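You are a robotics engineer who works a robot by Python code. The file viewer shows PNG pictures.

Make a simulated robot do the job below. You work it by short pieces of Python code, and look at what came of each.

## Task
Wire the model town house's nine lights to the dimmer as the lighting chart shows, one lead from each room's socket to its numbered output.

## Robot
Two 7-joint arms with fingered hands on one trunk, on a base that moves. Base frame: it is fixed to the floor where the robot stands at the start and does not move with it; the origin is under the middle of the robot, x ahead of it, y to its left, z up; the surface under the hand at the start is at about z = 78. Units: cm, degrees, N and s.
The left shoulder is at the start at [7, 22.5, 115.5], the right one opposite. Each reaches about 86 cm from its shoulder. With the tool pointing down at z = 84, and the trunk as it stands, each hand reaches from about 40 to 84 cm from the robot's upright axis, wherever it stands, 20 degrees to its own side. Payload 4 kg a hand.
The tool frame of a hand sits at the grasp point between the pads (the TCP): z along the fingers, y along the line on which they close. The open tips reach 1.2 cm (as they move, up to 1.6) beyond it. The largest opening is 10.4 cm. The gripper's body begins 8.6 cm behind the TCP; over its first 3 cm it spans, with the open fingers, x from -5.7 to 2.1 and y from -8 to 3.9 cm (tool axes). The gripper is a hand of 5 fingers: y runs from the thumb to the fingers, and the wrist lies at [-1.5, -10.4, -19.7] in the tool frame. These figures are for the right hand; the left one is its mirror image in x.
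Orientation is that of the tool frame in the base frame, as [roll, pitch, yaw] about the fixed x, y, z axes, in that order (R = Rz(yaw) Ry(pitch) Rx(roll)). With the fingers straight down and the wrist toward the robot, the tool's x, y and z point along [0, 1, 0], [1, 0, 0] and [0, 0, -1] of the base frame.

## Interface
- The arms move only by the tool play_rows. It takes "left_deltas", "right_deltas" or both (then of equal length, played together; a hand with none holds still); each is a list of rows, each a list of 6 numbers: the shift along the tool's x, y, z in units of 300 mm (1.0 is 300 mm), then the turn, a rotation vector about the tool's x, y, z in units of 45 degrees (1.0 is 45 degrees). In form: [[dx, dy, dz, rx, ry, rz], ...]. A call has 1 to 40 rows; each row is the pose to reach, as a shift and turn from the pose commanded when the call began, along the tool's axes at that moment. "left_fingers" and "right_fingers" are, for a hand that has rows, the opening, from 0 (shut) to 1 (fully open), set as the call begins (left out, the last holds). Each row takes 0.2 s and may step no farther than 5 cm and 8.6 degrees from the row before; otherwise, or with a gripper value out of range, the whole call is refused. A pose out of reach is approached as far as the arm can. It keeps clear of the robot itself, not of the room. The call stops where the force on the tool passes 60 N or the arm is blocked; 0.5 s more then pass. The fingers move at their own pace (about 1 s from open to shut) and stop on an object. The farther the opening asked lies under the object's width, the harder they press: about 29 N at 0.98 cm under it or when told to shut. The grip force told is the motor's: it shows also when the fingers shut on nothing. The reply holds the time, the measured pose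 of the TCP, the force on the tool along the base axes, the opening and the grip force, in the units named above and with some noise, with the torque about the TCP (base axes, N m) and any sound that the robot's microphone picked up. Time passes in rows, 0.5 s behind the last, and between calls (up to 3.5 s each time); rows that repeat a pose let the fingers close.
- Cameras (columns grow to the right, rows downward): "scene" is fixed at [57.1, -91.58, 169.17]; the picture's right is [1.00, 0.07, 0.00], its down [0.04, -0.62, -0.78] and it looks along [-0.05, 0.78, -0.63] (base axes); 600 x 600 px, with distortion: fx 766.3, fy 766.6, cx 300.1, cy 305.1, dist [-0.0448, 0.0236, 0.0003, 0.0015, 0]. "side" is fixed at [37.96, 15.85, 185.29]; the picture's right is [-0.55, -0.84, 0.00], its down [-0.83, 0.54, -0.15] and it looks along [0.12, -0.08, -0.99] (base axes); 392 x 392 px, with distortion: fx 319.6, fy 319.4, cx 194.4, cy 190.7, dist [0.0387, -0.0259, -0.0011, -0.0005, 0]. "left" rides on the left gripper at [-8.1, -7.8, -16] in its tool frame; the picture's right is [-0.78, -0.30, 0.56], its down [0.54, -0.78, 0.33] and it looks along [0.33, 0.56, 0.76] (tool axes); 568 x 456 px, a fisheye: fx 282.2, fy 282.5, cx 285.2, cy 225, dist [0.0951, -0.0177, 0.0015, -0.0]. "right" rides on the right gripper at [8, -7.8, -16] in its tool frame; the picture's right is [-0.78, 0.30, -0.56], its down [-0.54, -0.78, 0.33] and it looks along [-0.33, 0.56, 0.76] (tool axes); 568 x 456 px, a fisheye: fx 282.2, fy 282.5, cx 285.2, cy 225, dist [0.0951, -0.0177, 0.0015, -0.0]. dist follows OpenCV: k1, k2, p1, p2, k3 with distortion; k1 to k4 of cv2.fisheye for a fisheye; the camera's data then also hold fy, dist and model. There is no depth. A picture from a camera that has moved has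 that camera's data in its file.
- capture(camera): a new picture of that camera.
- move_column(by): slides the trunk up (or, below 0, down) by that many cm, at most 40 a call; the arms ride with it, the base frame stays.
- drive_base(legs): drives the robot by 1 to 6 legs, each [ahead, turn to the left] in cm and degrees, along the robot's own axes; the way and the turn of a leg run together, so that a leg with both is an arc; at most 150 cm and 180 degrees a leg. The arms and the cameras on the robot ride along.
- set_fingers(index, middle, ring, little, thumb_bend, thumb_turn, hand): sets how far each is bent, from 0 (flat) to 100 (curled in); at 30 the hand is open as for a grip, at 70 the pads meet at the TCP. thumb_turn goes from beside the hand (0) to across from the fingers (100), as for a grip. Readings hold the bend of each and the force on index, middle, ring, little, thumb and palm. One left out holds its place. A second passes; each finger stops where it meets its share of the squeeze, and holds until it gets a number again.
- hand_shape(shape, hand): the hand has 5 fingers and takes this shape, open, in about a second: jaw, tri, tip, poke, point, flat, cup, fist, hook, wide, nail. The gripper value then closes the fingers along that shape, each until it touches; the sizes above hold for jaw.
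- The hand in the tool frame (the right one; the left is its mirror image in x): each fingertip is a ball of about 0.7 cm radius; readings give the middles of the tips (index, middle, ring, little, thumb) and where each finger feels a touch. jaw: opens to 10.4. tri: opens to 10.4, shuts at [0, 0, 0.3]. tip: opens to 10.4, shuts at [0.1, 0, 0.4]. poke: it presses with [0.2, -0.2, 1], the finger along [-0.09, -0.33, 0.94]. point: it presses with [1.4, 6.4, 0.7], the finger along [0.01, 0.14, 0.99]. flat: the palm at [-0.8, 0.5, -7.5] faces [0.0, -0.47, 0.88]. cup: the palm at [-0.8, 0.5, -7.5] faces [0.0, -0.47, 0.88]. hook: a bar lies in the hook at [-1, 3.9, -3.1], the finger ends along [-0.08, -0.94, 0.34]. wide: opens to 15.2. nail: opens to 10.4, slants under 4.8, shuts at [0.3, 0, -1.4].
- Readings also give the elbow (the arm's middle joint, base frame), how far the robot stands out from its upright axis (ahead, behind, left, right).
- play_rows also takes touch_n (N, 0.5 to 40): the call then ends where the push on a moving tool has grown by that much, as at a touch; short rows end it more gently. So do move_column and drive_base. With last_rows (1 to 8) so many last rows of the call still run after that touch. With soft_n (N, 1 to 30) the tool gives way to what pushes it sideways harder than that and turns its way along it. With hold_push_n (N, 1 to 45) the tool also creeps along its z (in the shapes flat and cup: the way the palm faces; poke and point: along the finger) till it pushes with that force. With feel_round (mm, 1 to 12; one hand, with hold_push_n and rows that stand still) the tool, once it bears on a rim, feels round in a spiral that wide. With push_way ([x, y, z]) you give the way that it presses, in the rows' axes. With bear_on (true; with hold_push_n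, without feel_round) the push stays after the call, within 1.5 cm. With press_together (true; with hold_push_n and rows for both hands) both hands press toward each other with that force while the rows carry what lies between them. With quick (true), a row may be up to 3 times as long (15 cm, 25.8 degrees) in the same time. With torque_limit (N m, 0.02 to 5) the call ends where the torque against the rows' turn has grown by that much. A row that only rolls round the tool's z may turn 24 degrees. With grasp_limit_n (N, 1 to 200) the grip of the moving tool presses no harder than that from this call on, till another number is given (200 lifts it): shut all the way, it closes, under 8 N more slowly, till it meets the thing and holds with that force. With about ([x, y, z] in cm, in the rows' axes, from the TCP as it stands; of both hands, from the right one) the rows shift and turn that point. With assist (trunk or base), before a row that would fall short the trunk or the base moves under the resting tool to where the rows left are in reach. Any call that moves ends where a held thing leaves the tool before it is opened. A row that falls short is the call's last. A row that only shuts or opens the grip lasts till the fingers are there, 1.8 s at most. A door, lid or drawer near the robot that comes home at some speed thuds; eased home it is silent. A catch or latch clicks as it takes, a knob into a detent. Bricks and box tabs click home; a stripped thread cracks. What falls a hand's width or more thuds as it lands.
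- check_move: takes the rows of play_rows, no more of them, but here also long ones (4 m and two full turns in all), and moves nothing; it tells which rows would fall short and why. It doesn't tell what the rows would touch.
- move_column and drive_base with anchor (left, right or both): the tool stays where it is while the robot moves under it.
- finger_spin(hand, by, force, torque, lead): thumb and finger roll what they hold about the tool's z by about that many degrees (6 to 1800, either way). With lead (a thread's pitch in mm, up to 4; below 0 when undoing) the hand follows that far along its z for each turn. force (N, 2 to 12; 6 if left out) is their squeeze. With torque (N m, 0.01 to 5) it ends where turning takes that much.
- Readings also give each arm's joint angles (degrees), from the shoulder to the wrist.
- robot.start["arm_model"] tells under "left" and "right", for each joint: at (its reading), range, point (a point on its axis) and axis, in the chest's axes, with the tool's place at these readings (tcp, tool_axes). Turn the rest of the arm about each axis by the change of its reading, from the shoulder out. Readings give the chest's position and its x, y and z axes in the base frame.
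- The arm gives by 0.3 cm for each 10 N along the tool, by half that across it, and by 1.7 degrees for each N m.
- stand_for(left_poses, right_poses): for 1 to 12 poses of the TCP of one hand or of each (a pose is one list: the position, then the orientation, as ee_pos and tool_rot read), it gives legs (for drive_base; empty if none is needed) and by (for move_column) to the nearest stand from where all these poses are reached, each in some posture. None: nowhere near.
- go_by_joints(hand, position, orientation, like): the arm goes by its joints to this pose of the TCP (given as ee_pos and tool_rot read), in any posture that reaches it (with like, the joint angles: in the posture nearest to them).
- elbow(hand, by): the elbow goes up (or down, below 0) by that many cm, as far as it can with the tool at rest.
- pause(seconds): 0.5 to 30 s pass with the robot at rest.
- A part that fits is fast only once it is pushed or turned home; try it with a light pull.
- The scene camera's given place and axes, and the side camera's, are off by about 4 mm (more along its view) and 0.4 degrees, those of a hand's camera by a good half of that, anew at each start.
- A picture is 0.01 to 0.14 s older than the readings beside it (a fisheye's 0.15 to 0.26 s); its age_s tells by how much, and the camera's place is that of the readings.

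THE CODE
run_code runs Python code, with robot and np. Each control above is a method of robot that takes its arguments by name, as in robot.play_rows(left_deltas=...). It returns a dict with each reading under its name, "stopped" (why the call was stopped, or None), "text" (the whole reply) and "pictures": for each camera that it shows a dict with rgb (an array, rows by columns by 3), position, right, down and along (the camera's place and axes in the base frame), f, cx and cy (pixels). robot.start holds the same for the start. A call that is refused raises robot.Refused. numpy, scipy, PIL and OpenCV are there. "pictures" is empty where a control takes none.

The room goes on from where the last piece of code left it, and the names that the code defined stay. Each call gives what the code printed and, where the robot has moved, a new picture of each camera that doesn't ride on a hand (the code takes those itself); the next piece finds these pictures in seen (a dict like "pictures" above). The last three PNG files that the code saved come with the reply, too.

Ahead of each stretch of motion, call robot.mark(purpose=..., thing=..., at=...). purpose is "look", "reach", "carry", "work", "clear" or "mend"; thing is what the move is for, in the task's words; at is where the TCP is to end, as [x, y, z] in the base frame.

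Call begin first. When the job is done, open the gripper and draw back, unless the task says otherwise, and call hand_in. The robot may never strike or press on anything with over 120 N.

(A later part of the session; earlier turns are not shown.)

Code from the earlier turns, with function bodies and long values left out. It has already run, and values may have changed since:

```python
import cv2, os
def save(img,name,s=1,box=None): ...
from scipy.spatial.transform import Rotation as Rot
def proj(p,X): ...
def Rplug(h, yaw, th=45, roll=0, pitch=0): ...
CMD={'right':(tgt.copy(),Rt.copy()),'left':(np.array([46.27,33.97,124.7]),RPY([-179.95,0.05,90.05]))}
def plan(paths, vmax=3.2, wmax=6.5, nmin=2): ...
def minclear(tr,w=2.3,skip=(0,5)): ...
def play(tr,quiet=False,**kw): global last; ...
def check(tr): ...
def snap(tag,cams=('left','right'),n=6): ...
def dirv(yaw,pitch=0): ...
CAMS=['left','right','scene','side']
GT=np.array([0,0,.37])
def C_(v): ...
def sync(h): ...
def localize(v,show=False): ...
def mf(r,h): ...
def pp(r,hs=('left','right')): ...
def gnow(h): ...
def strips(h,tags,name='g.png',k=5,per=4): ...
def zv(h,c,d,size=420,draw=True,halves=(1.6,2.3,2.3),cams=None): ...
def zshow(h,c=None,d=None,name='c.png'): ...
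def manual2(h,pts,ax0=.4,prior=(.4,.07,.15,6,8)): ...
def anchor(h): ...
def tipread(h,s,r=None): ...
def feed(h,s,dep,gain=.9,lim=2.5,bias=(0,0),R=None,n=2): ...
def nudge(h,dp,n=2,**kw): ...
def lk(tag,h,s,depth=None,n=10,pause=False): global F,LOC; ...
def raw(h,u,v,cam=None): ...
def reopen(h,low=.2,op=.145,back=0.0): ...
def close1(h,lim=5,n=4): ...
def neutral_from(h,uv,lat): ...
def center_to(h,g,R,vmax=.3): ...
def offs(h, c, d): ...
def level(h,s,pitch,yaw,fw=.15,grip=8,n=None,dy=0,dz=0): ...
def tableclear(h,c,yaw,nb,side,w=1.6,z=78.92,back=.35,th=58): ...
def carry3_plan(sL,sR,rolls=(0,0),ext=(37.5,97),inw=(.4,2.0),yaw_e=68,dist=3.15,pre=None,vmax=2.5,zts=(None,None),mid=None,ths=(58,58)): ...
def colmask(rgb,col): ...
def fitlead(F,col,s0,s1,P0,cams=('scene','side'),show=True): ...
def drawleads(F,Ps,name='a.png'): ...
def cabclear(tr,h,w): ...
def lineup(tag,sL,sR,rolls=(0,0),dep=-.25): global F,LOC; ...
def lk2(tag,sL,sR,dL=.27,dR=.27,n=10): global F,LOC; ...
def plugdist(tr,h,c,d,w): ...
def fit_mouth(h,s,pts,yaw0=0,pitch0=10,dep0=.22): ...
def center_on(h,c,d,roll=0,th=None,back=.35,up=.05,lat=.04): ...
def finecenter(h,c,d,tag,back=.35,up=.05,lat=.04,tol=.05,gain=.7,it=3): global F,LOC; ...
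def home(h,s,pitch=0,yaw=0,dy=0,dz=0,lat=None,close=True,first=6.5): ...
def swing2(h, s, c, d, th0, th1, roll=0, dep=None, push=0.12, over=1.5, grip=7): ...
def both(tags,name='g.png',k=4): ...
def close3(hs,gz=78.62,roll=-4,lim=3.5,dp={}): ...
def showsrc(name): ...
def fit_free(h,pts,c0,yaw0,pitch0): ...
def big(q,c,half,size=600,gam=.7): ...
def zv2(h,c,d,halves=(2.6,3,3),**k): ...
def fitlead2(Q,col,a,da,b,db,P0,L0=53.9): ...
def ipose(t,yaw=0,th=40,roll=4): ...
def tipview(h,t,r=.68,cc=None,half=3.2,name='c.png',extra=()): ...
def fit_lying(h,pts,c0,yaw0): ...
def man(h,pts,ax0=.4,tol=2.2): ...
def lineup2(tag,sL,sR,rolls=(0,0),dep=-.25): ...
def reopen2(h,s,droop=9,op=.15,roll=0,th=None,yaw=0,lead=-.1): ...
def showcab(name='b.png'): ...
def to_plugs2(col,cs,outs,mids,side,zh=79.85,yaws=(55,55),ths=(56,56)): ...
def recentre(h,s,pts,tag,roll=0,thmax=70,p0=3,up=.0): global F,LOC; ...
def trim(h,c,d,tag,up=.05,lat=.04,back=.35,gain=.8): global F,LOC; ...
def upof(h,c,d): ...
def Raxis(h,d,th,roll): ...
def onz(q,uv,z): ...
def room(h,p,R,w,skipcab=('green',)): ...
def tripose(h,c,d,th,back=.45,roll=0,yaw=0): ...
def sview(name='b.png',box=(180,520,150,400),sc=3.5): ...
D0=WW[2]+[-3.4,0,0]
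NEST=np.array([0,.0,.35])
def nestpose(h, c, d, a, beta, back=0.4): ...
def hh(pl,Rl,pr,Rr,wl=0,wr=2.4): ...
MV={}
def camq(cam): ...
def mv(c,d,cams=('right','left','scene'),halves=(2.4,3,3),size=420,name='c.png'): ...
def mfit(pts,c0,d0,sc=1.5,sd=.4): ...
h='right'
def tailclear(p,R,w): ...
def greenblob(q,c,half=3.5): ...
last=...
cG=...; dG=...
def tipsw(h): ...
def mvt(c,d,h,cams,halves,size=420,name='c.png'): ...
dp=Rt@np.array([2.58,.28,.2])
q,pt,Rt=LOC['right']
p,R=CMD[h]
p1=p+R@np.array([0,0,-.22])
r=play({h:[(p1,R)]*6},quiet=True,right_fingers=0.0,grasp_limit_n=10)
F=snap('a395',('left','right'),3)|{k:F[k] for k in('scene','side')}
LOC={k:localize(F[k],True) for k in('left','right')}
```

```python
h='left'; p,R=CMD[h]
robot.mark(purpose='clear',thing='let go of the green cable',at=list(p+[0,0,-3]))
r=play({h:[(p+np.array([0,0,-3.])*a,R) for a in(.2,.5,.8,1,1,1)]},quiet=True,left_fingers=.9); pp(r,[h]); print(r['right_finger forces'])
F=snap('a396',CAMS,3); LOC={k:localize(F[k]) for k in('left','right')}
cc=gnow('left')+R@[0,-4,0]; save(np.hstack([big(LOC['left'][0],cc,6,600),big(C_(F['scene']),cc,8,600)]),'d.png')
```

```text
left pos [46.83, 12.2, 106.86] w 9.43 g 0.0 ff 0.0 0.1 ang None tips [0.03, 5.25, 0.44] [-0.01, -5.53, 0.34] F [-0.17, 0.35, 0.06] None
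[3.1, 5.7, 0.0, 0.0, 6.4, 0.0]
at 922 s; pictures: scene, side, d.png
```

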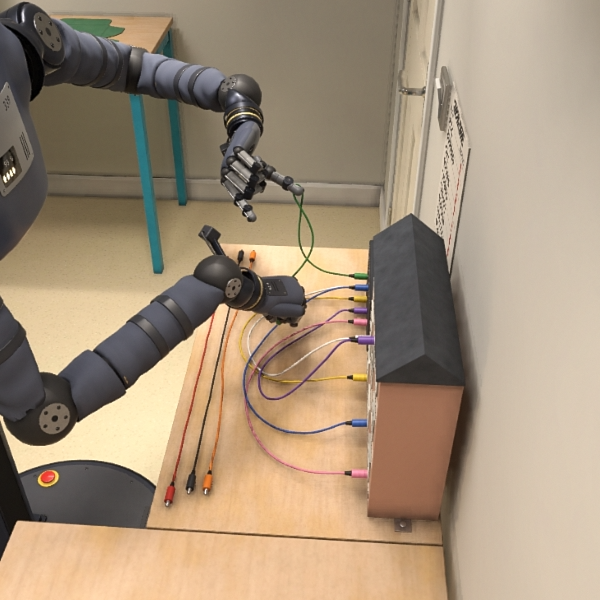

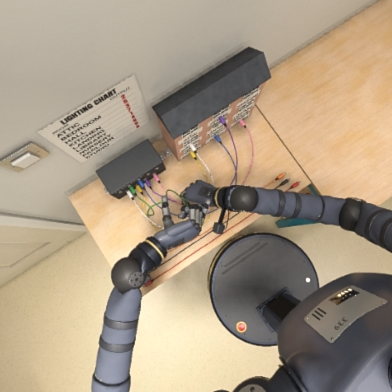

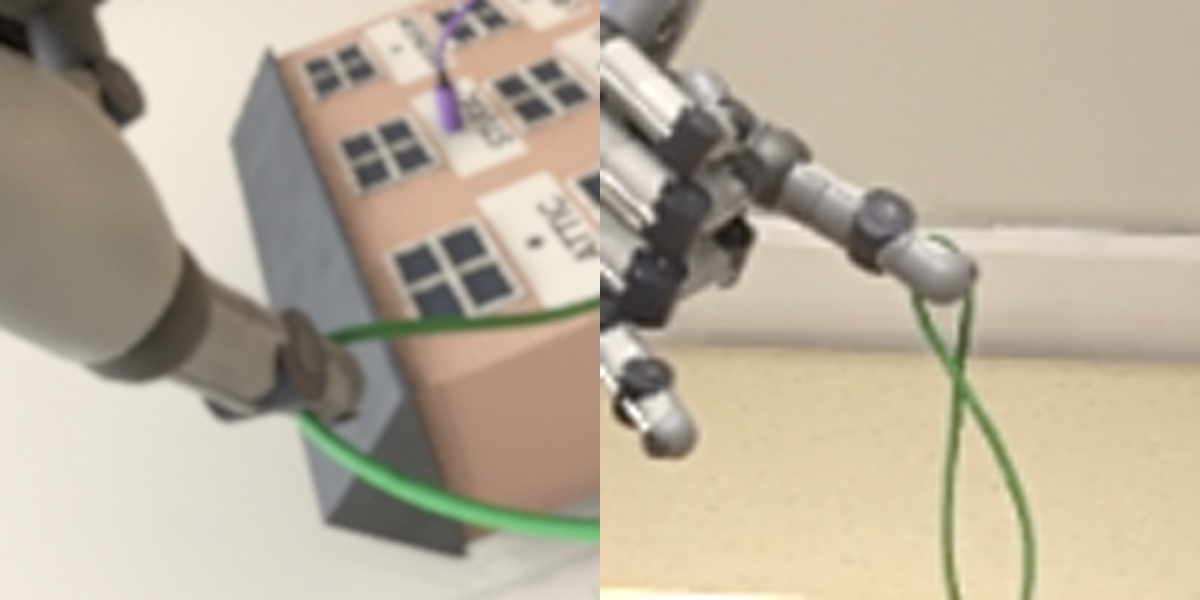

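```python
p,R=CMD[h]; tT=np.array([0,-5.53,.34]); T0=p+R@tT; print(T0)
W=[]
for th,yaw,dz,dy in((48,-38,.2,.3),(30,-40,.6,.6),(14,-42,1.2,.8)):
    R2=Rplug(h,yaw,th,0); W.append((T0+[0,dy,dz]-R2@tT,R2))
tr=plan({h:W},vmax=1.5,wmax=6); tr[h]+=[tr[h][-1]]*2; c_=check(tr); print(len(tr[h]),c_,[hh(p_,R_,*CMD['right'],9,0) for p_,R_ in tr[h]],minclear(tr,9,skip=()))
assert 'every row' in c_
r=play(tr,quiet=True); pp(r,[h]); print(r['right_finger forces'],r['left_joint angles'])
F=snap('a397',CAMS,3); LOC={k:localize(F[k]) for k in('left','right')}
cc=CMD[h][0]+CMD[h][1]@tT; save(np.hstack([big(LOC['left'][0],cc,6,600),big(C_(F['scene']),cc,8,600)]),'d.png')
```

```text
[ 50.38301145  16.37457251 106.7122021 ]
13 every row is in reach [4.5, 4.8, 5.1, 5.4, 5.6, 5.7, 5.8, 5.8, 5.8, 5.9, 5.9, 5.9, 5.9] {'left': {}}
left pos [46.71, 13.04, 108.2] w 9.43 g 0.0 ff 0.0 0.1 ang None tips [0.03, 5.25, 0.44] [-0.01, -5.53, 0.34] F [-0.14, -0.1, 0.28] None
[3.4, 5.6, 0.0, 0.1, 6.3, 0.0] [65.5, 43.1, -55.2, 99.9, -70.2, 90.7, 98.7]
at 925 s; pictures: scene, side, d.png
```

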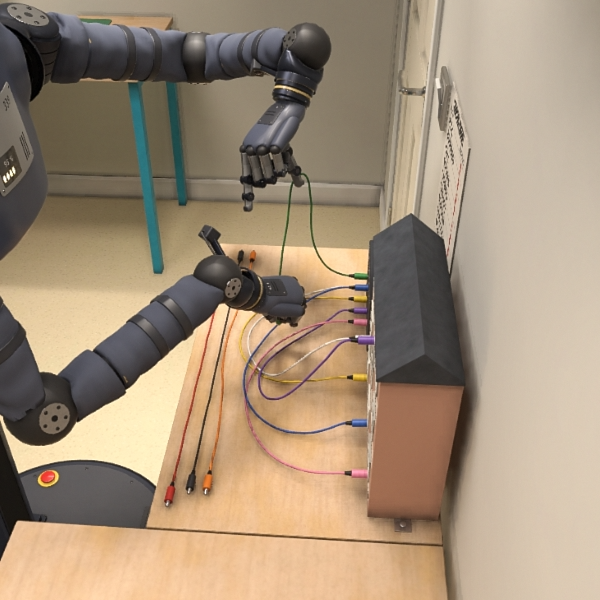

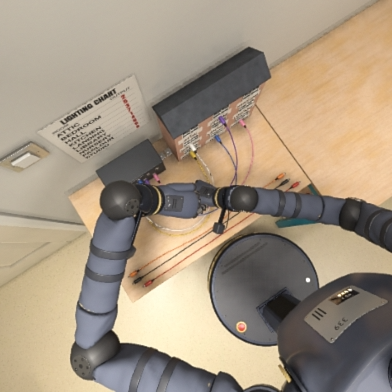

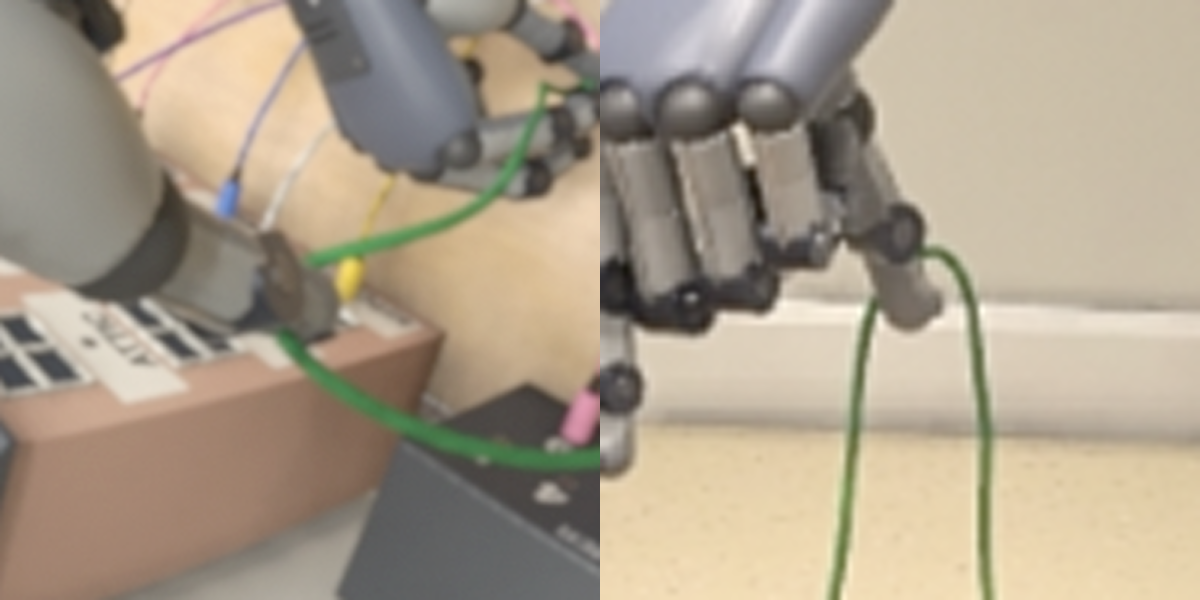

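```python
q,pt,Rt=LOC['right']; E0=pt+Rt@np.array([.35,0,-1.6]); print('relief end',E0.round(1))
W=[]
for T,yaw,th in(([48.5,20.5,103.5],-48,14),([46,26,98.5],-56,14),([44,30.5,96],-62,14)):
    R2=Rplug(h,yaw,th,0); W.append((np.array(T)-R2@tT,R2))
tr=plan({h:W},vmax=1.6,wmax=5); c_=check(tr); print(len(tr[h]),c_,[hh(p_,R_,*CMD['right'],9,0) for p_,R_ in tr[h]])
A=[p_+R_@np.array([0,-5.7,-1.2]) for p_,R_ in tr[h]]; print([round(np.linalg.norm(a-E0),1) for a in A],[round(np.linalg.norm(a-D0),1) for a in A])
R_=tr[h][-1][1]; print('tail direction in tool',(R_.T@(E0-A[-1])/np.linalg.norm(E0-A[-1])).round(2))
```

```text
relief end [47.4 11.3 86.3]
17 every row is in reach [5.4, 4.8, 4.2, 3.6, 3.4, 3.5, 4.1, 5.0, 6.1, 7.5, 8.8, 9.8, 10.6, 11.4, 12.1, 12.8, 13.3]
[np.float64(23.7), np.float64(23.2), np.float64(22.6), np.float64(22.0), np.float64(21.4), np.float64(20.9), np.float64(20.5), np.float64(20.3), np.float64(20.1), np.float64(20.2), np.float64(20.3), np.float64(20.7), np.float64(21.1), np.float64(21.6), np.float64(22.0), np.float64(22.5), np.float64(22.8)] [np.float64(26.3), np.float64(25.7), np.float64(25.0), np.float64(24.3), np.float64(23.6), np.float64(22.9), np.float64(22.2), np.float64(21.6), np.float64(21.0), np.float64(20.7), np.float64(20.5), np.float64(20.4), np.float64(20.5), np.float64(20.6), np.float64(20.9), np.float64(21.1), np.float64(21.3)]
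tail direction in tool [0.69 0.27 0.68]
at 925 s; pictures: scene, side
```

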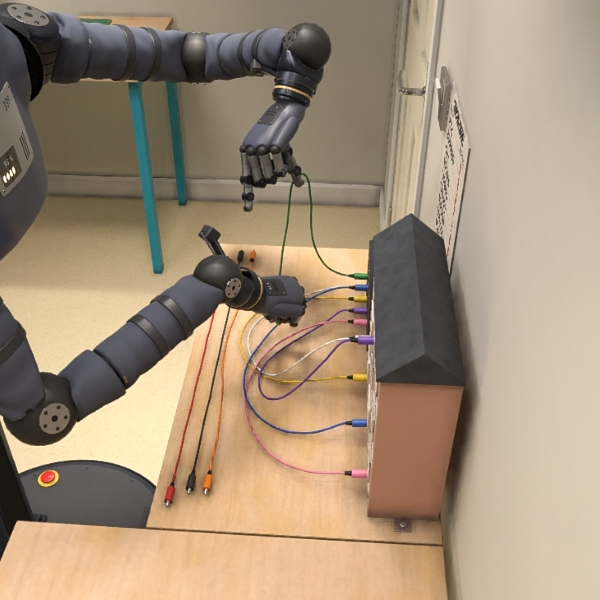

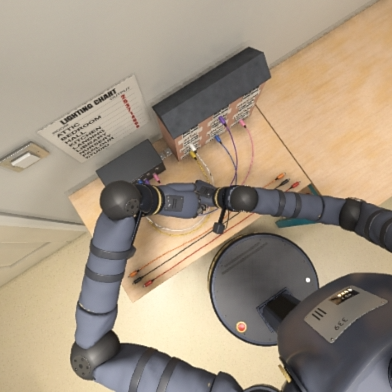

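```python
tr={h:tr[h][:14]}; tr[h]+=[tr[h][-1]]*2
r=play(tr,quiet=True); pp(r,[h]); print(r['right_finger forces'],mf(r,'right'))
F=snap('a398',CAMS,6); LOC={k:localize(F[k]) for k in('left','right')}
cc=CMD[h][0]+CMD[h][1]@tT; save(np.hstack([big(LOC['left'][0],cc,4,500),big(C_(F['scene']),cc,6,500),big(LOC['right'][0],cc,6,500)]),'d.png')
```

```text
left pos [40.13, 25.72, 97.24] w 9.43 g 0.0 ff 0.0 0.1 ang None tips [0.03, 5.25, 0.44] [-0.01, -5.53, 0.34] F [-0.31, 0.07, -0.02] None
[3.5, 5.7, 0.0, 0.0, 6.4, 0.0] [-0.1, -0.17, 0.03]
at 928 s; pictures: scene, side, d.png
```

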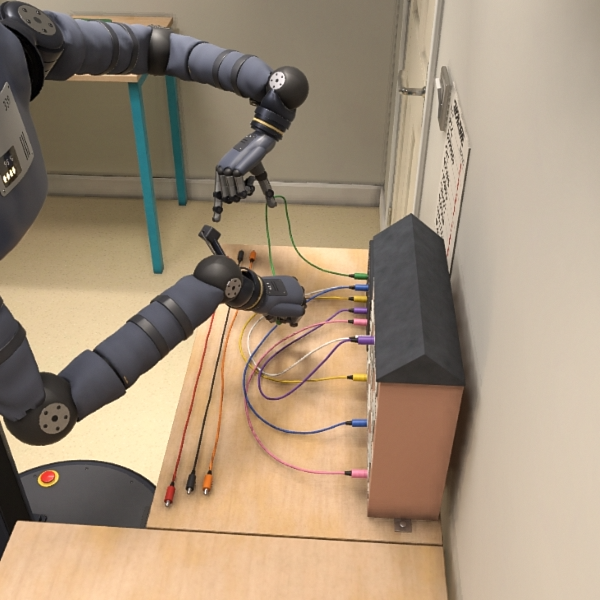

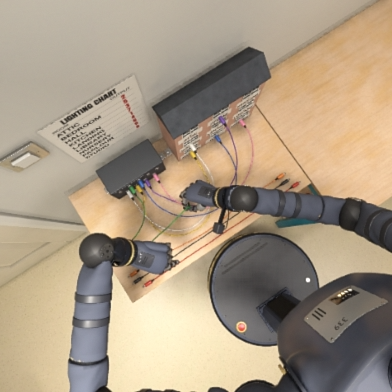

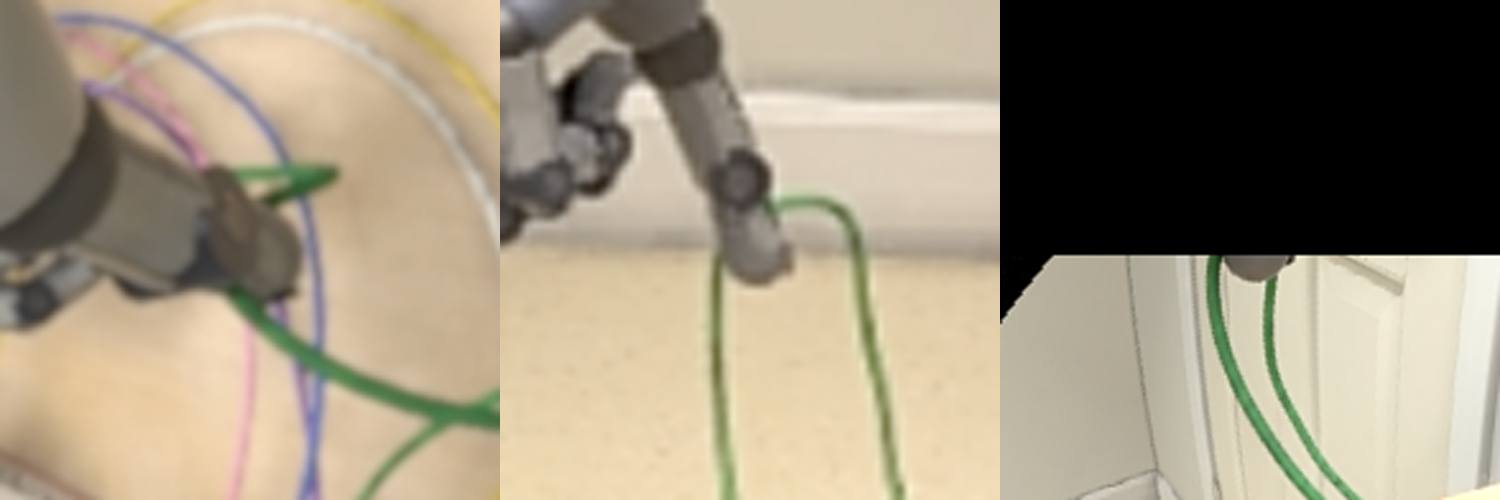

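```python
pr,Rr=CMD['right']; Gr=pr+Rr@NEST; tT2=np.array([0,-3.3,-.9])
for rot in(0,8,14):
    Q_=Rot.from_rotvec(Rr[:,1]*np.radians(-rot)).as_matrix(); R2=Q_@Rr; p2=Gr-R2@NEST; back=-(R2@np.array([-.15,0,.99]))
    for T,yaw in(([48.5,14,108.5],-45),([49.5,15.5,108],-45),([49,15,108.2],-60),([48,14.5,108.4],-70)):
        Rl=Rplug('left',yaw,14,0); pl=np.array(T)-Rl@tT2; E=Gr+back*1.8; u=np.array(T)-E; L=np.linalg.norm(u); u/=L
        tail=np.linspace(E+u*1,T,30); print(rot,T,yaw,'span',round(L,1),'off axis',round(np.degrees(np.arccos(u@back))),'hands',hh(pl,Rl,p2,R2,5,.4),'tail',tailclear(p2,R2,.4),'dimmer',round(np.linalg.norm(T-D0),1),check({'left':[(pl,Rl)],'right':[(p2,R2)]})[:40])
```

```text
0 [48.5, 14, 108.5] -45 span 22.5 off axis 20 hands 6.3 tail 0.97 dimmer 27.6 every row is in reach
0 [49.5, 15.5, 108] -45 span 22.3 off axis 24 hands 7.0 tail 1.01 dimmer 26.3 every row is in reach
0 [49, 15, 108.2] -60 span 22.3 off axis 23 hands 6.0 tail 1.0 dimmer 26.8 every row is in reach
0 [48, 14.5, 108.4] -70 span 22.4 off axis 21 hands 5.2 tail 1.0 dimmer 27.6 every row is in reach
8 [48.5, 14, 108.5] -45 span 22.4 off axis 14 hands 5.1 tail 0.65 dimmer 27.6 every row is in reach
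8 [49.5, 15.5, 108] -45 span 22.2 off axis 19 hands 6.5 tail 0.7 dimmer 26.3 every row is in reach
8 [49, 15, 108.2] -60 span 22.3 off axis 17 hands 6.5 tail 0.76 dimmer 26.8 every row is in reach
8 [48, 14.5, 108.4] -70 span 22.3 off axis 14 hands 5.7 tail 0.83 dimmer 27.6 every row is in reach
14 [48.5, 14, 108.5] -45 span 22.4 off axis 12 hands 4.2 tail -0.07 dimmer 27.6 every row is in reach
14 [49.5, 15.5, 108] -45 span 22.2 off axis 16 hands 5.6 tail 0.17 dimmer 26.3 every row is in reach
14 [49, 15, 108.2] -60 span 22.2 off axis 14 hands 5.3 tail 0.3 dimmer 26.8 every row is in reach
14 [48, 14.5, 108.4] -70 span 22.3 off axis 11 hands 5.0 tail 0.07 dimmer 27.6 every row is in reach
at 928 s; pictures: scene, side
```

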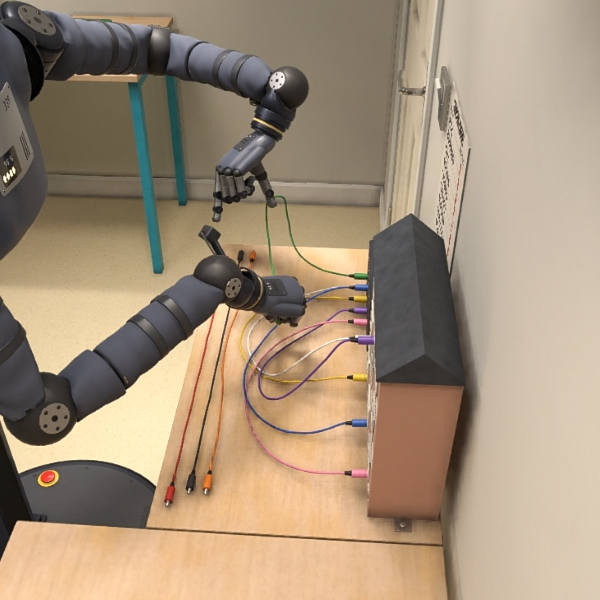

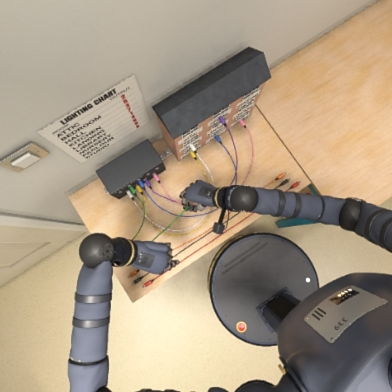

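```python
Q_=Rot.from_rotvec(Rr[:,1]*np.radians(-7)).as_matrix(); R2=Q_@Rr; p2=Gr-R2@NEST
Rl=Rplug('left',-50,14,0); T=np.array([48.2,13.8,108.3]); pl=T-Rl@tT2; Rm=Rplug('left',-54,14,0); pm=np.array([47.5,21.5,104.5])-Rm@tT2
tr=plan({'left':[(pm,Rm),(pl,Rl)],'right':[((pr+p2)/2,Rot.from_matrix([Rr,R2]).mean().as_matrix()),(p2,R2)]},vmax=2,wmax=5); c_=check(tr)
print(len(tr['left']),c_,[hh(*a,*b,6,.4) for a,b in zip(tr['left'],tr['right'])],[round(np.linalg.norm(p_+R_@tT2-E0),1) for p_,R_ in tr['left']]); assert 'every row' in c_
robot.mark(purpose='mend',thing='draw the green cable off the left thumb',at=list(pl))
r=play(tr,quiet=True,left_fingers=.47,right_fingers=0.0,grasp_limit_n=20); pp(r,['left','right']); print(r['right_finger forces'])
u=T-Gr; u/=np.linalg.norm(u); p2,R2=CMD['right']; pl,Rl=CMD['left']
n=14; r=play({'right':[(p2-u*2.2*(i+1)/n,R2) for i in range(n)],'left':[(pl+u*1.6*(i+1)/n,Rl) for i in range(n)]},quiet=True,touch_n=4); pp(r,['left','right']); print(r['right_finger forces'])
F=snap('a400',CAMS,3); LOC={k:localize(F[k]) for k in('left','right')}
cc=CMD['left'][0]+CMD['left'][1]@tT2; save(np.hstack([big(LOC['left'][0],cc,4,500),big(C_(F['scene']),cc,6,500),big(LOC['right'][0],CMD['right'][0],3,500)]),'d.png')
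```

```text
12 every row is in reach [11.1, 10.6, 10.0, 9.2, 8.0, 7.0, 6.1, 5.6, 5.4, 5.7, 5.3, 4.6] [np.float64(20.6), np.float64(20.6), np.float64(20.5), np.float64(20.6), np.float64(20.7), np.float64(20.8), np.float64(21.0), np.float64(21.2), np.float64(21.4), np.float64(21.7), np.float64(21.9), np.float64(22.1)]
left pos [45.79, 11.75, 107.57] w 4.74 g 0.0 ff 0.0 0.1 ang None tips [-0.02, 3.02, 0.43] [0.03, -3.14, 0.29] F [0.1, 0.7, -0.7] None
right pos [47.36, 11.55, 84.72] w 0.14 g 13.7 ff 0.0 11.8 ang [None, -2] tips [0.84, -0.23, 0.25] [0.14, -0.74, 0.12] F [-0.3, -0.4, -0.6] None
[0.0, 9.7, 0.0, 0.0, 11.8, 0.0]
left pos [45.95, 11.71, 108.37] w 4.73 g 0.1 ff 0.0 0.0 ang None tips [-0.02, 3.02, 0.43] [0.03, -3.14, 0.29] F [-0.4, -0.1, -0.1] stopped in row 11 (left hand): the force on the tool changed by as much as was asked; the commanded pose now lies on the row's line, as far along as the tool got
right pos [47.36, 11.63, 83.49] w 0.01 g 20.0 ff 1.0 0.1 ang [-43, None] tips [0.75, -0.07, 0.2] [-0.01, 0.22, -0.2] F [0.0, -0.5, -1.5] stopped in row 11 (left hand): the force on the tool changed by as much as was asked; the commanded pose now lies on the row's line, as far along as the tool got
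[1.0, 0.9, 0.1, 0.0, 0.1, 0.1]
at 935 s; pictures: scene, side, d.png
```

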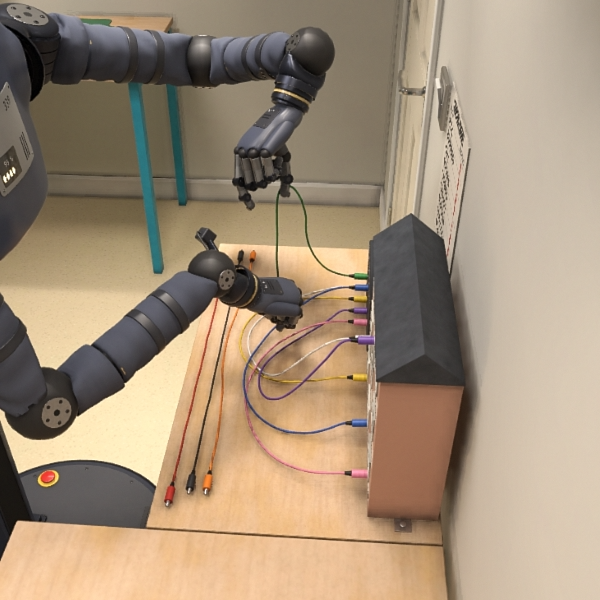

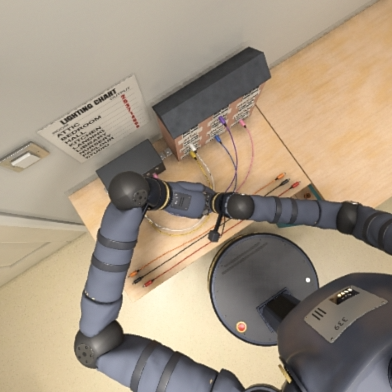

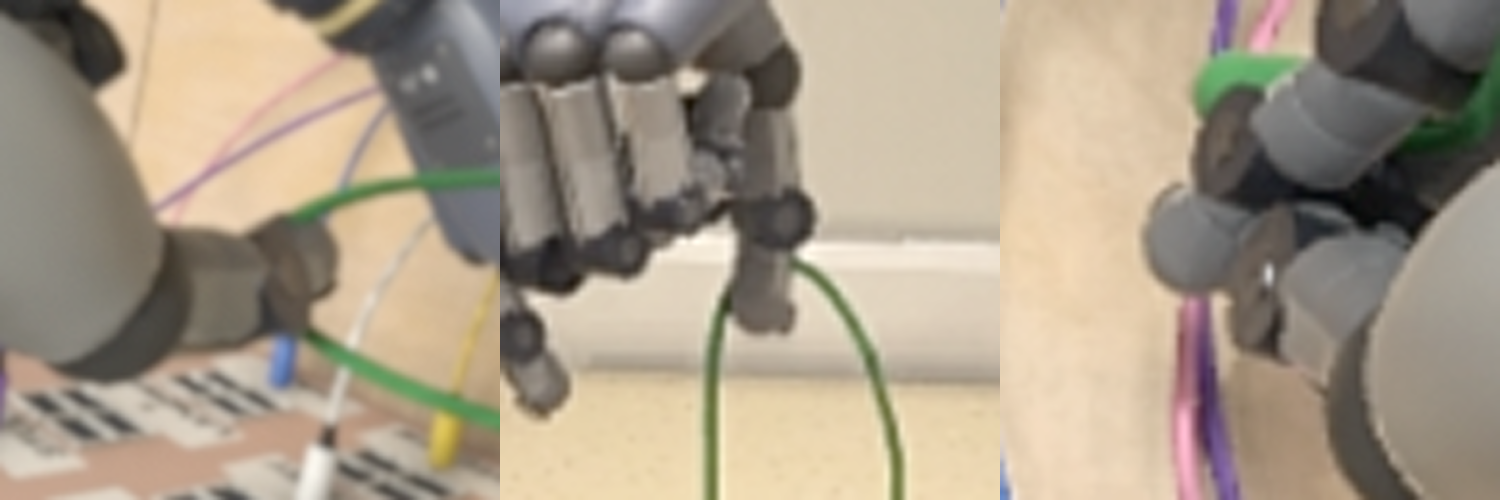

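```python
print('\n'.join(l for l in last['text'].split('\n') if l.startswith(('right_f','right_t','right_b','t:','heard'))))
F=snap('a401',CAMS,8); LOC={k:localize(F[k]) for k in('left','right')}
cc=LOC['right'][1]+LOC['right'][2]@[0,1,-2]
save(np.hstack([big(LOC['right'][0],cc,6,600),big(LOC['left'][0],cc,7,600),big(C_(F['scene']),cc,7,600)]),'d.png')
```

```text
t: 933.9
right_tool_rot: [173.5, -13.2, 116.4]
right_torque: [-0.02, 0.01, 0.02]
right_bend: [72.0, 73.0, 100.0, 100.0, 73.0, 100.0]
right_finger forces: [1.0, 0.9, 0.1, 0.0, 0.1, 0.1]
right_fingertips: [[0.75, -0.07, 0.2], [-1.16, -0.1, 0.08], [-2.51, -0.4, -6.52], [-3.7, -0.62, -7.11], [-0.01, 0.22, -0.2]]
right_touch: [[0.47, 1.21, -0.95], [-0.58, 1.62, -0.82], -, -, -]
at 935 s; pictures: d.png
```

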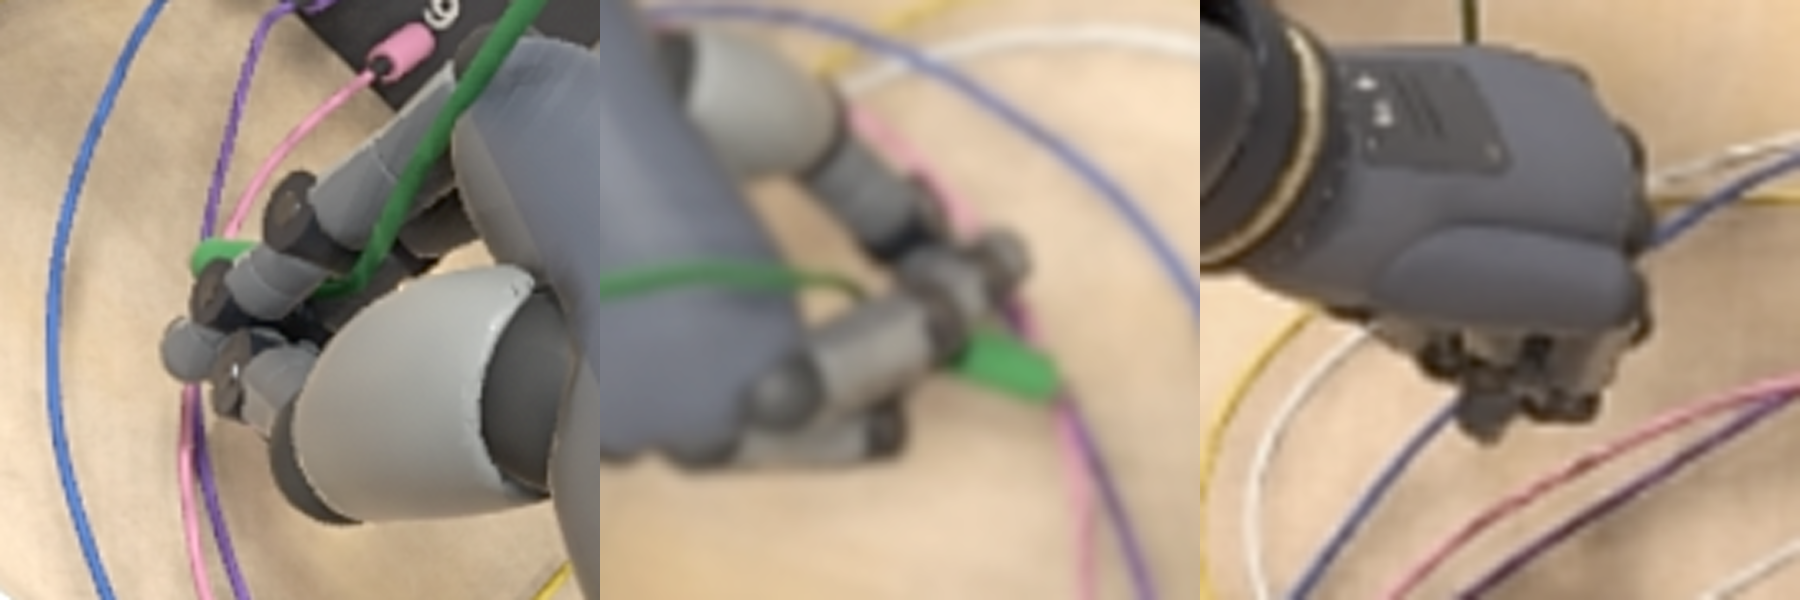

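```python
h='right'; p,R=CMD[h]
robot.mark(purpose='mend',thing='unhook the dangling green plug from the right fingers',at=list(p+[0,0,4.5]))
tr={h:[(p+np.array([0,0,z])-R[:,1]*y,R) for z,y in((.6,0),(1.5,0),(2.6,.3),(3.7,.8),(4.6,1.2),(5,1.4),(5,1.4))]}
print([hh(*CMD['left'],p_,R_,5,4) for p_,R_ in tr[h]])
r=play(tr,quiet=True,right_fingers=.35,grasp_limit_n=5); pp(r,[h]); print(r['right_finger forces'])
F=snap('a402',CAMS,4); LOC={k:localize(F[k]) for k in('left','right')}
cc=LOC['right'][1]+LOC['right'][2]@[0,1,2]
save(np.hstack([big(LOC['right'][0],cc,7,600),big(LOC['left'][0],cc,8,600),big(C_(F['scene']),cc,8,600)]),'d.png')
```

```text
[6.1, 5.7, 5.5, 5.5, 5.2, 5.1, 5.1]
right pos [46.02, 10.95, 88.26] w 3.48 g 0.2 ff 0.1 0.0 ang None tips [0.79, 2.54, 0.4] [-0.02, -2.62, 0.34] F [-0.3, 0.2, -0.9] None
[0.1, 0.0, 0.0, 0.0, 0.0, 0.0]
at 936 s; pictures: scene, side, d.png
```

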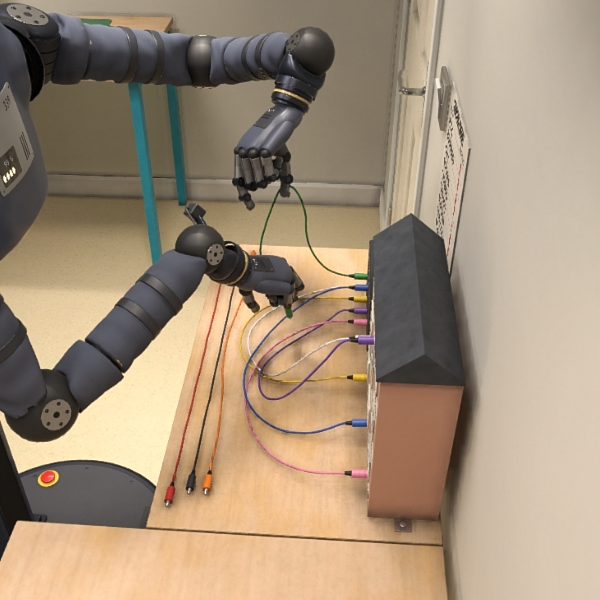

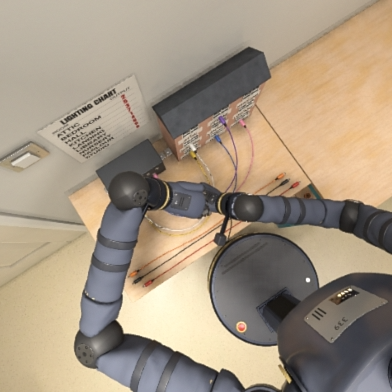

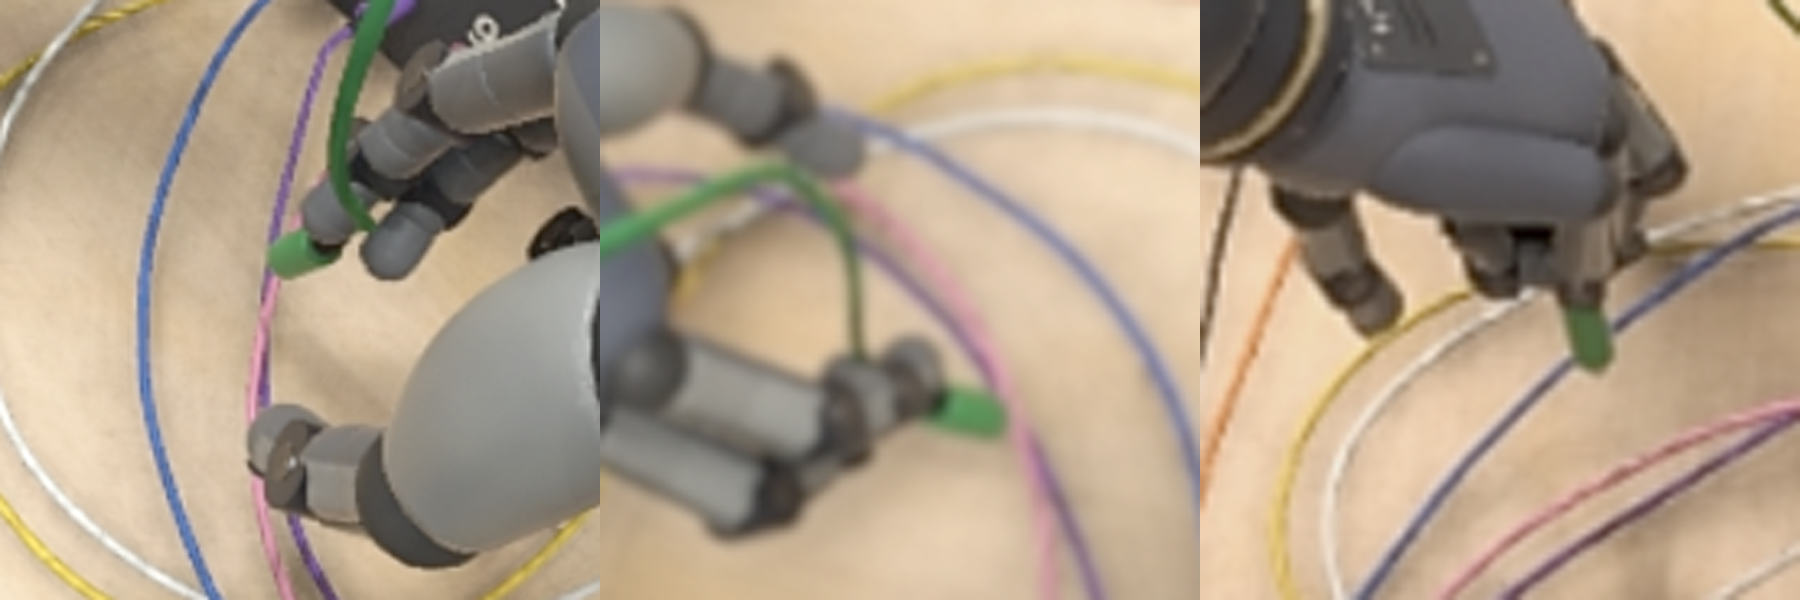

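```python
r=robot.hand_shape(shape='tip',hand='right'); last=r; print(r['right_finger forces'],r['right_fingertips'])
last=robot.pause(seconds=1.0)
F=snap('a403',CAMS,3); LOC={k:localize(F[k]) for k in('left','right')}
cc=LOC['right'][1]+LOC['right'][2]@[0,1,2]
save(np.hstack([big(LOC['right'][0],cc,8,600),big(LOC['left'][0],cc,9,600),big(C_(F['scene']),cc,9,600)]),'d.png')
```

```text
[0.0, 0.0, 0.0, 0.0, 0.1, 0.0] [[0.1, 5.75, 0.29], [-0.93, -0.23, -4.43], [-2.51, -0.72, -5.48], [-3.69, -0.87, -6.14], [-0.01, -5.79, 0.14]]
at 939 s; pictures: scene, side, d.png
```

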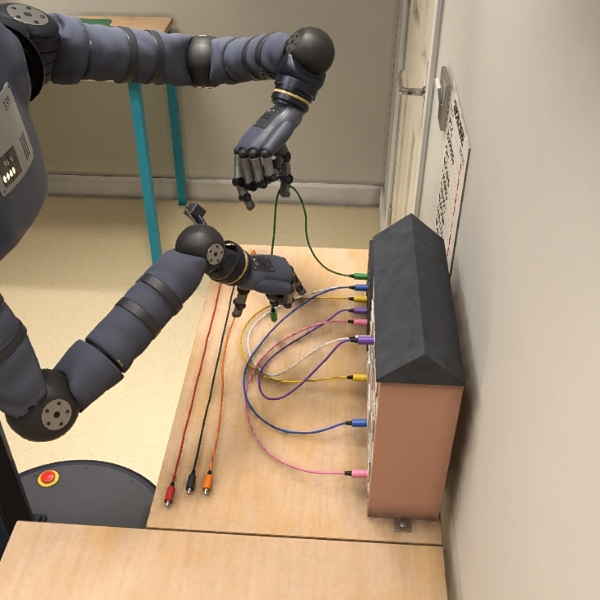

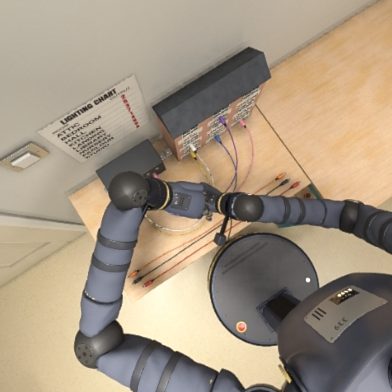

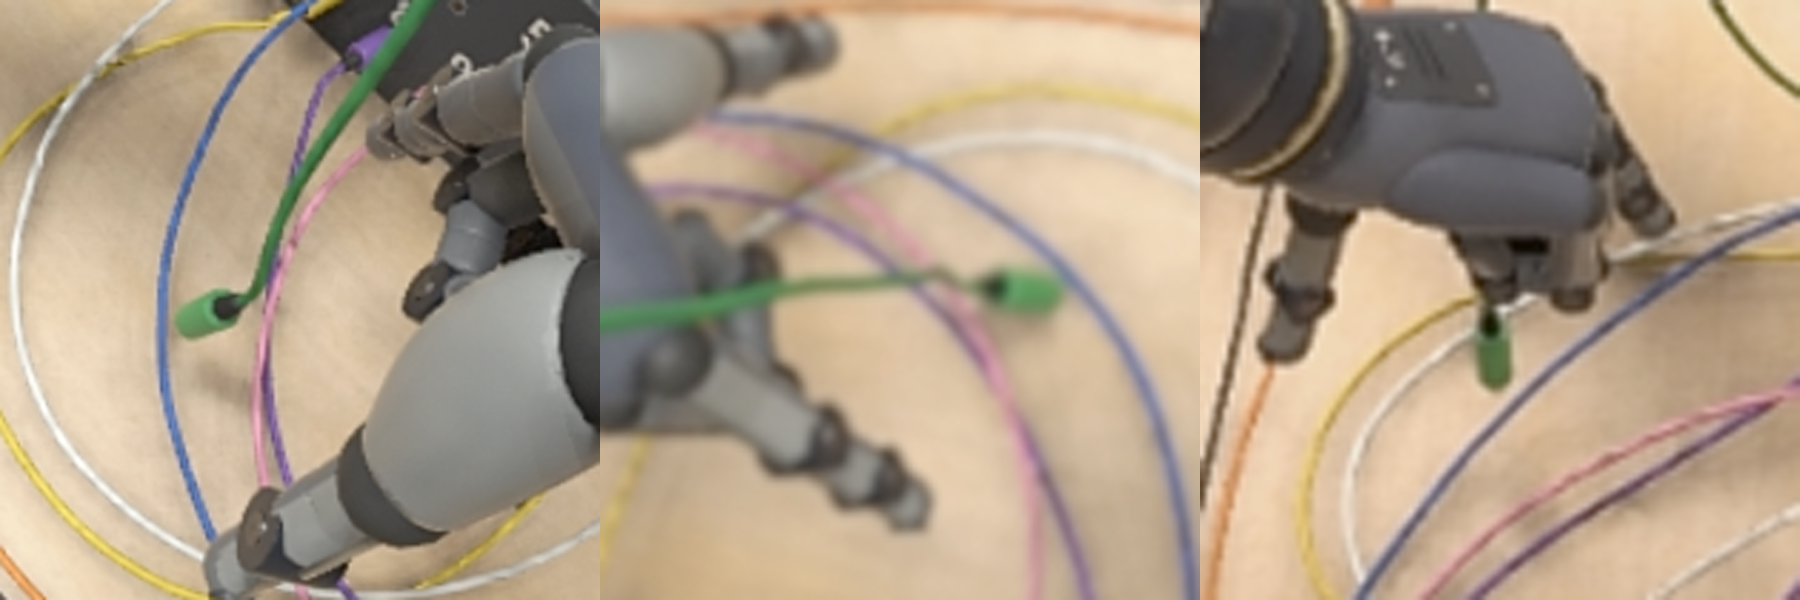

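```python
c0=np.array([46.3,13.2,83.5]); mv(c0,np.array([0,.1,-.995]),halves=(3,3.5,3.5))
```

```text
right relief end, rear, front, tip: [[268, 164], [243, 187], [189, 236], [170, 253]]
   left relief end, rear, front, tip: [[150, 216], [181, 217], [249, 221], [274, 222]]
   scene relief end, rear, front, tip: [[219, 128], [220, 171], [224, 273], [226, 312]]
at 939 s; pictures: c.png
```

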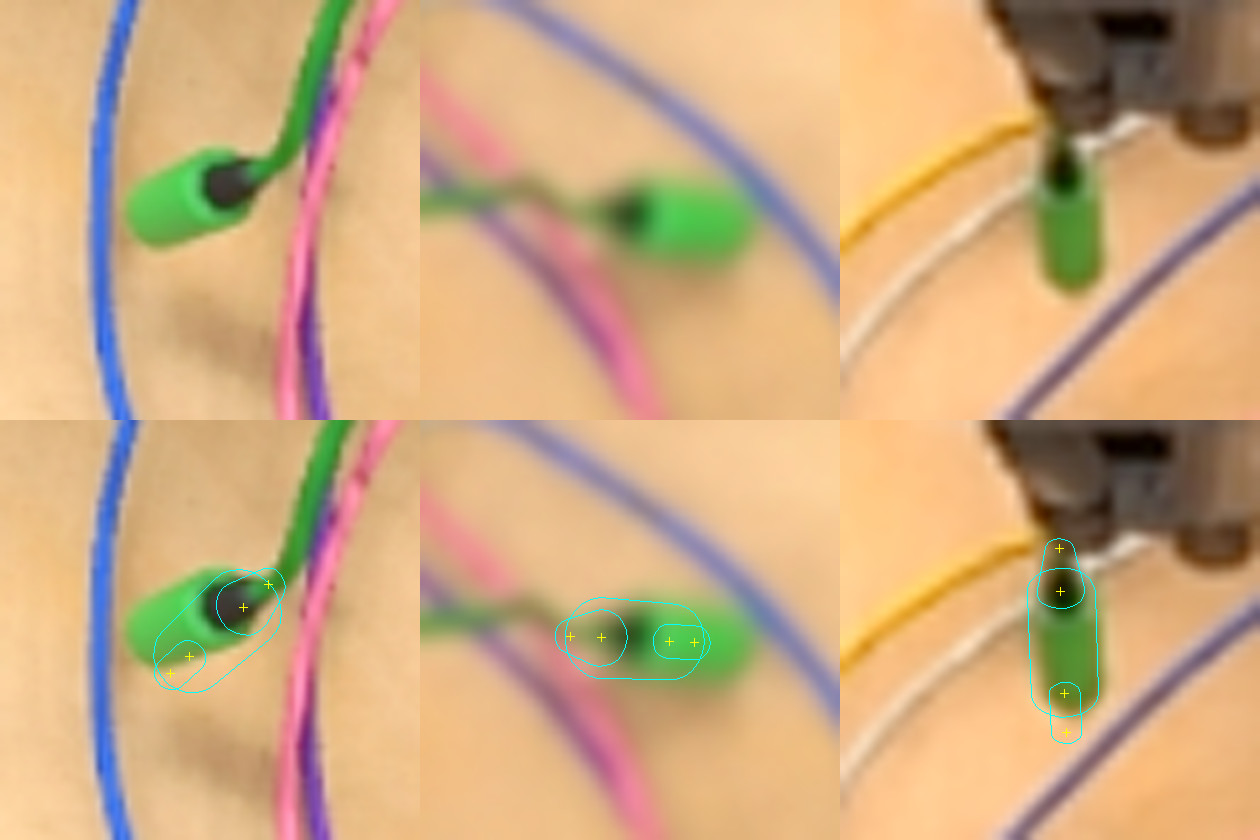

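```python
cG,dG=mfit([('right',-2.2,253,172,4),('right',-1.2,219,186,2),('right',1.2,159,214,3),('left',-2.2,193,213,8),('left',-1.2,225,217,6),('left',1.2,298,226,6),('scene',-2.2,222,148,6),('scene',-1.2,226,184,5),('scene',1.2,233,268,5)],c0,np.array([0,.2,-.98]))
def tippose(h,c,d,a,beta=32,back=.4,up=.08,lat=.04):
    p,R=nestpose(h,c,d,a,beta,back); u=np.cross(d,R[:,1]); u*=-np.sign(u@np.array(a)); return c-d*back+u*up-R[:,1]*lat-R@GT,R
h='right'; sync(h); pN,RN=tippose(h,cG,dG,dirv(112))
tail=np.linspace(cG-dG*2.2,CMD['left'][0]+CMD['left'][1]@tT2,30)
p0,R0=CMD[h]; pm=(p0+pN)/2-RN[:,0]*1.2
tr=plan({h:[(pm,Rot.from_matrix([R0,RN]).mean().as_matrix()),(pN,RN)]},vmax=1,wmax=4.5); tr[h]+=[tr[h][-1]]*2; c_=check(tr); print(len(tr[h]),c_,[(hh(*CMD['left'],p,R,5,3),tailclear(p,R,3),room(h,p,R,3)) for p,R in tr[h]]); assert 'every row' in c_
robot.mark(purpose='mend',thing='pinch the dangling green plug on its axis',at=list(pN))
r=play(tr,quiet=True,right_fingers=.24); pp(r,[h])
F=snap('a405',CAMS,4); LOC={k:localize(F[k],True) for k in('left','right')}
mvt(cG,dG,'right',('right','left','scene'),(2.4,3.5,3.5),420); offs(h,cG,dG)
```

```text
res [-1.3 -0.2 -0.2 -0.4 -0.7  0.3 -2.2  0.6 -1.9  0.9 -0.   1.1 -0.3  0.  -0.4  0.1 -0.2  0.6  0.   0.3 -0.3  0.  -0.1] c [46.34 13.67 82.99] d [ 0.02  0.23 -0.97]
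11 every row is in reach [(5.9, 1.21, {}), (6.2, 1.34, {}), (6.2, 1.46, {}), (6.3, 1.54, {}), (6.7, 1.49, {}), (7.1, 1.51, {}), (7.6, 1.62, {}), (7.9, 1.77, {}), (8.2, 1.88, {}), (8.2, 1.88, {}), (8.2, 1.88, {})]
right pos [46.53, 13.26, 83.66] w 2.65 g 0.0 ff 0.1 0.0 ang None tips [-0.07, 1.92, 0.41] [-0.05, -1.99, 0.28] F [0.16, -0.09, -0.22] None
  localize right [ 0.08  0.11 -0.03 -0.04  0.03  0.05] 10 pts, median err 0.23 max 1.0
   right relief end, rear, front, tip: [[223, 137], [220, 175], [216, 254], [214, 281]]
   left relief end, rear, front, tip: [[139, 207], [177, 212], [261, 222], [293, 225]]
   scene relief end, rear, front, tip: [[210, 138], [213, 174], [222, 260], [225, 294]]
   plug from G: across -0.07 (want .04) up 0.18 (want -.05) pinch behind middle 0.38
at 941 s; pictures: scene, side, c.png
```

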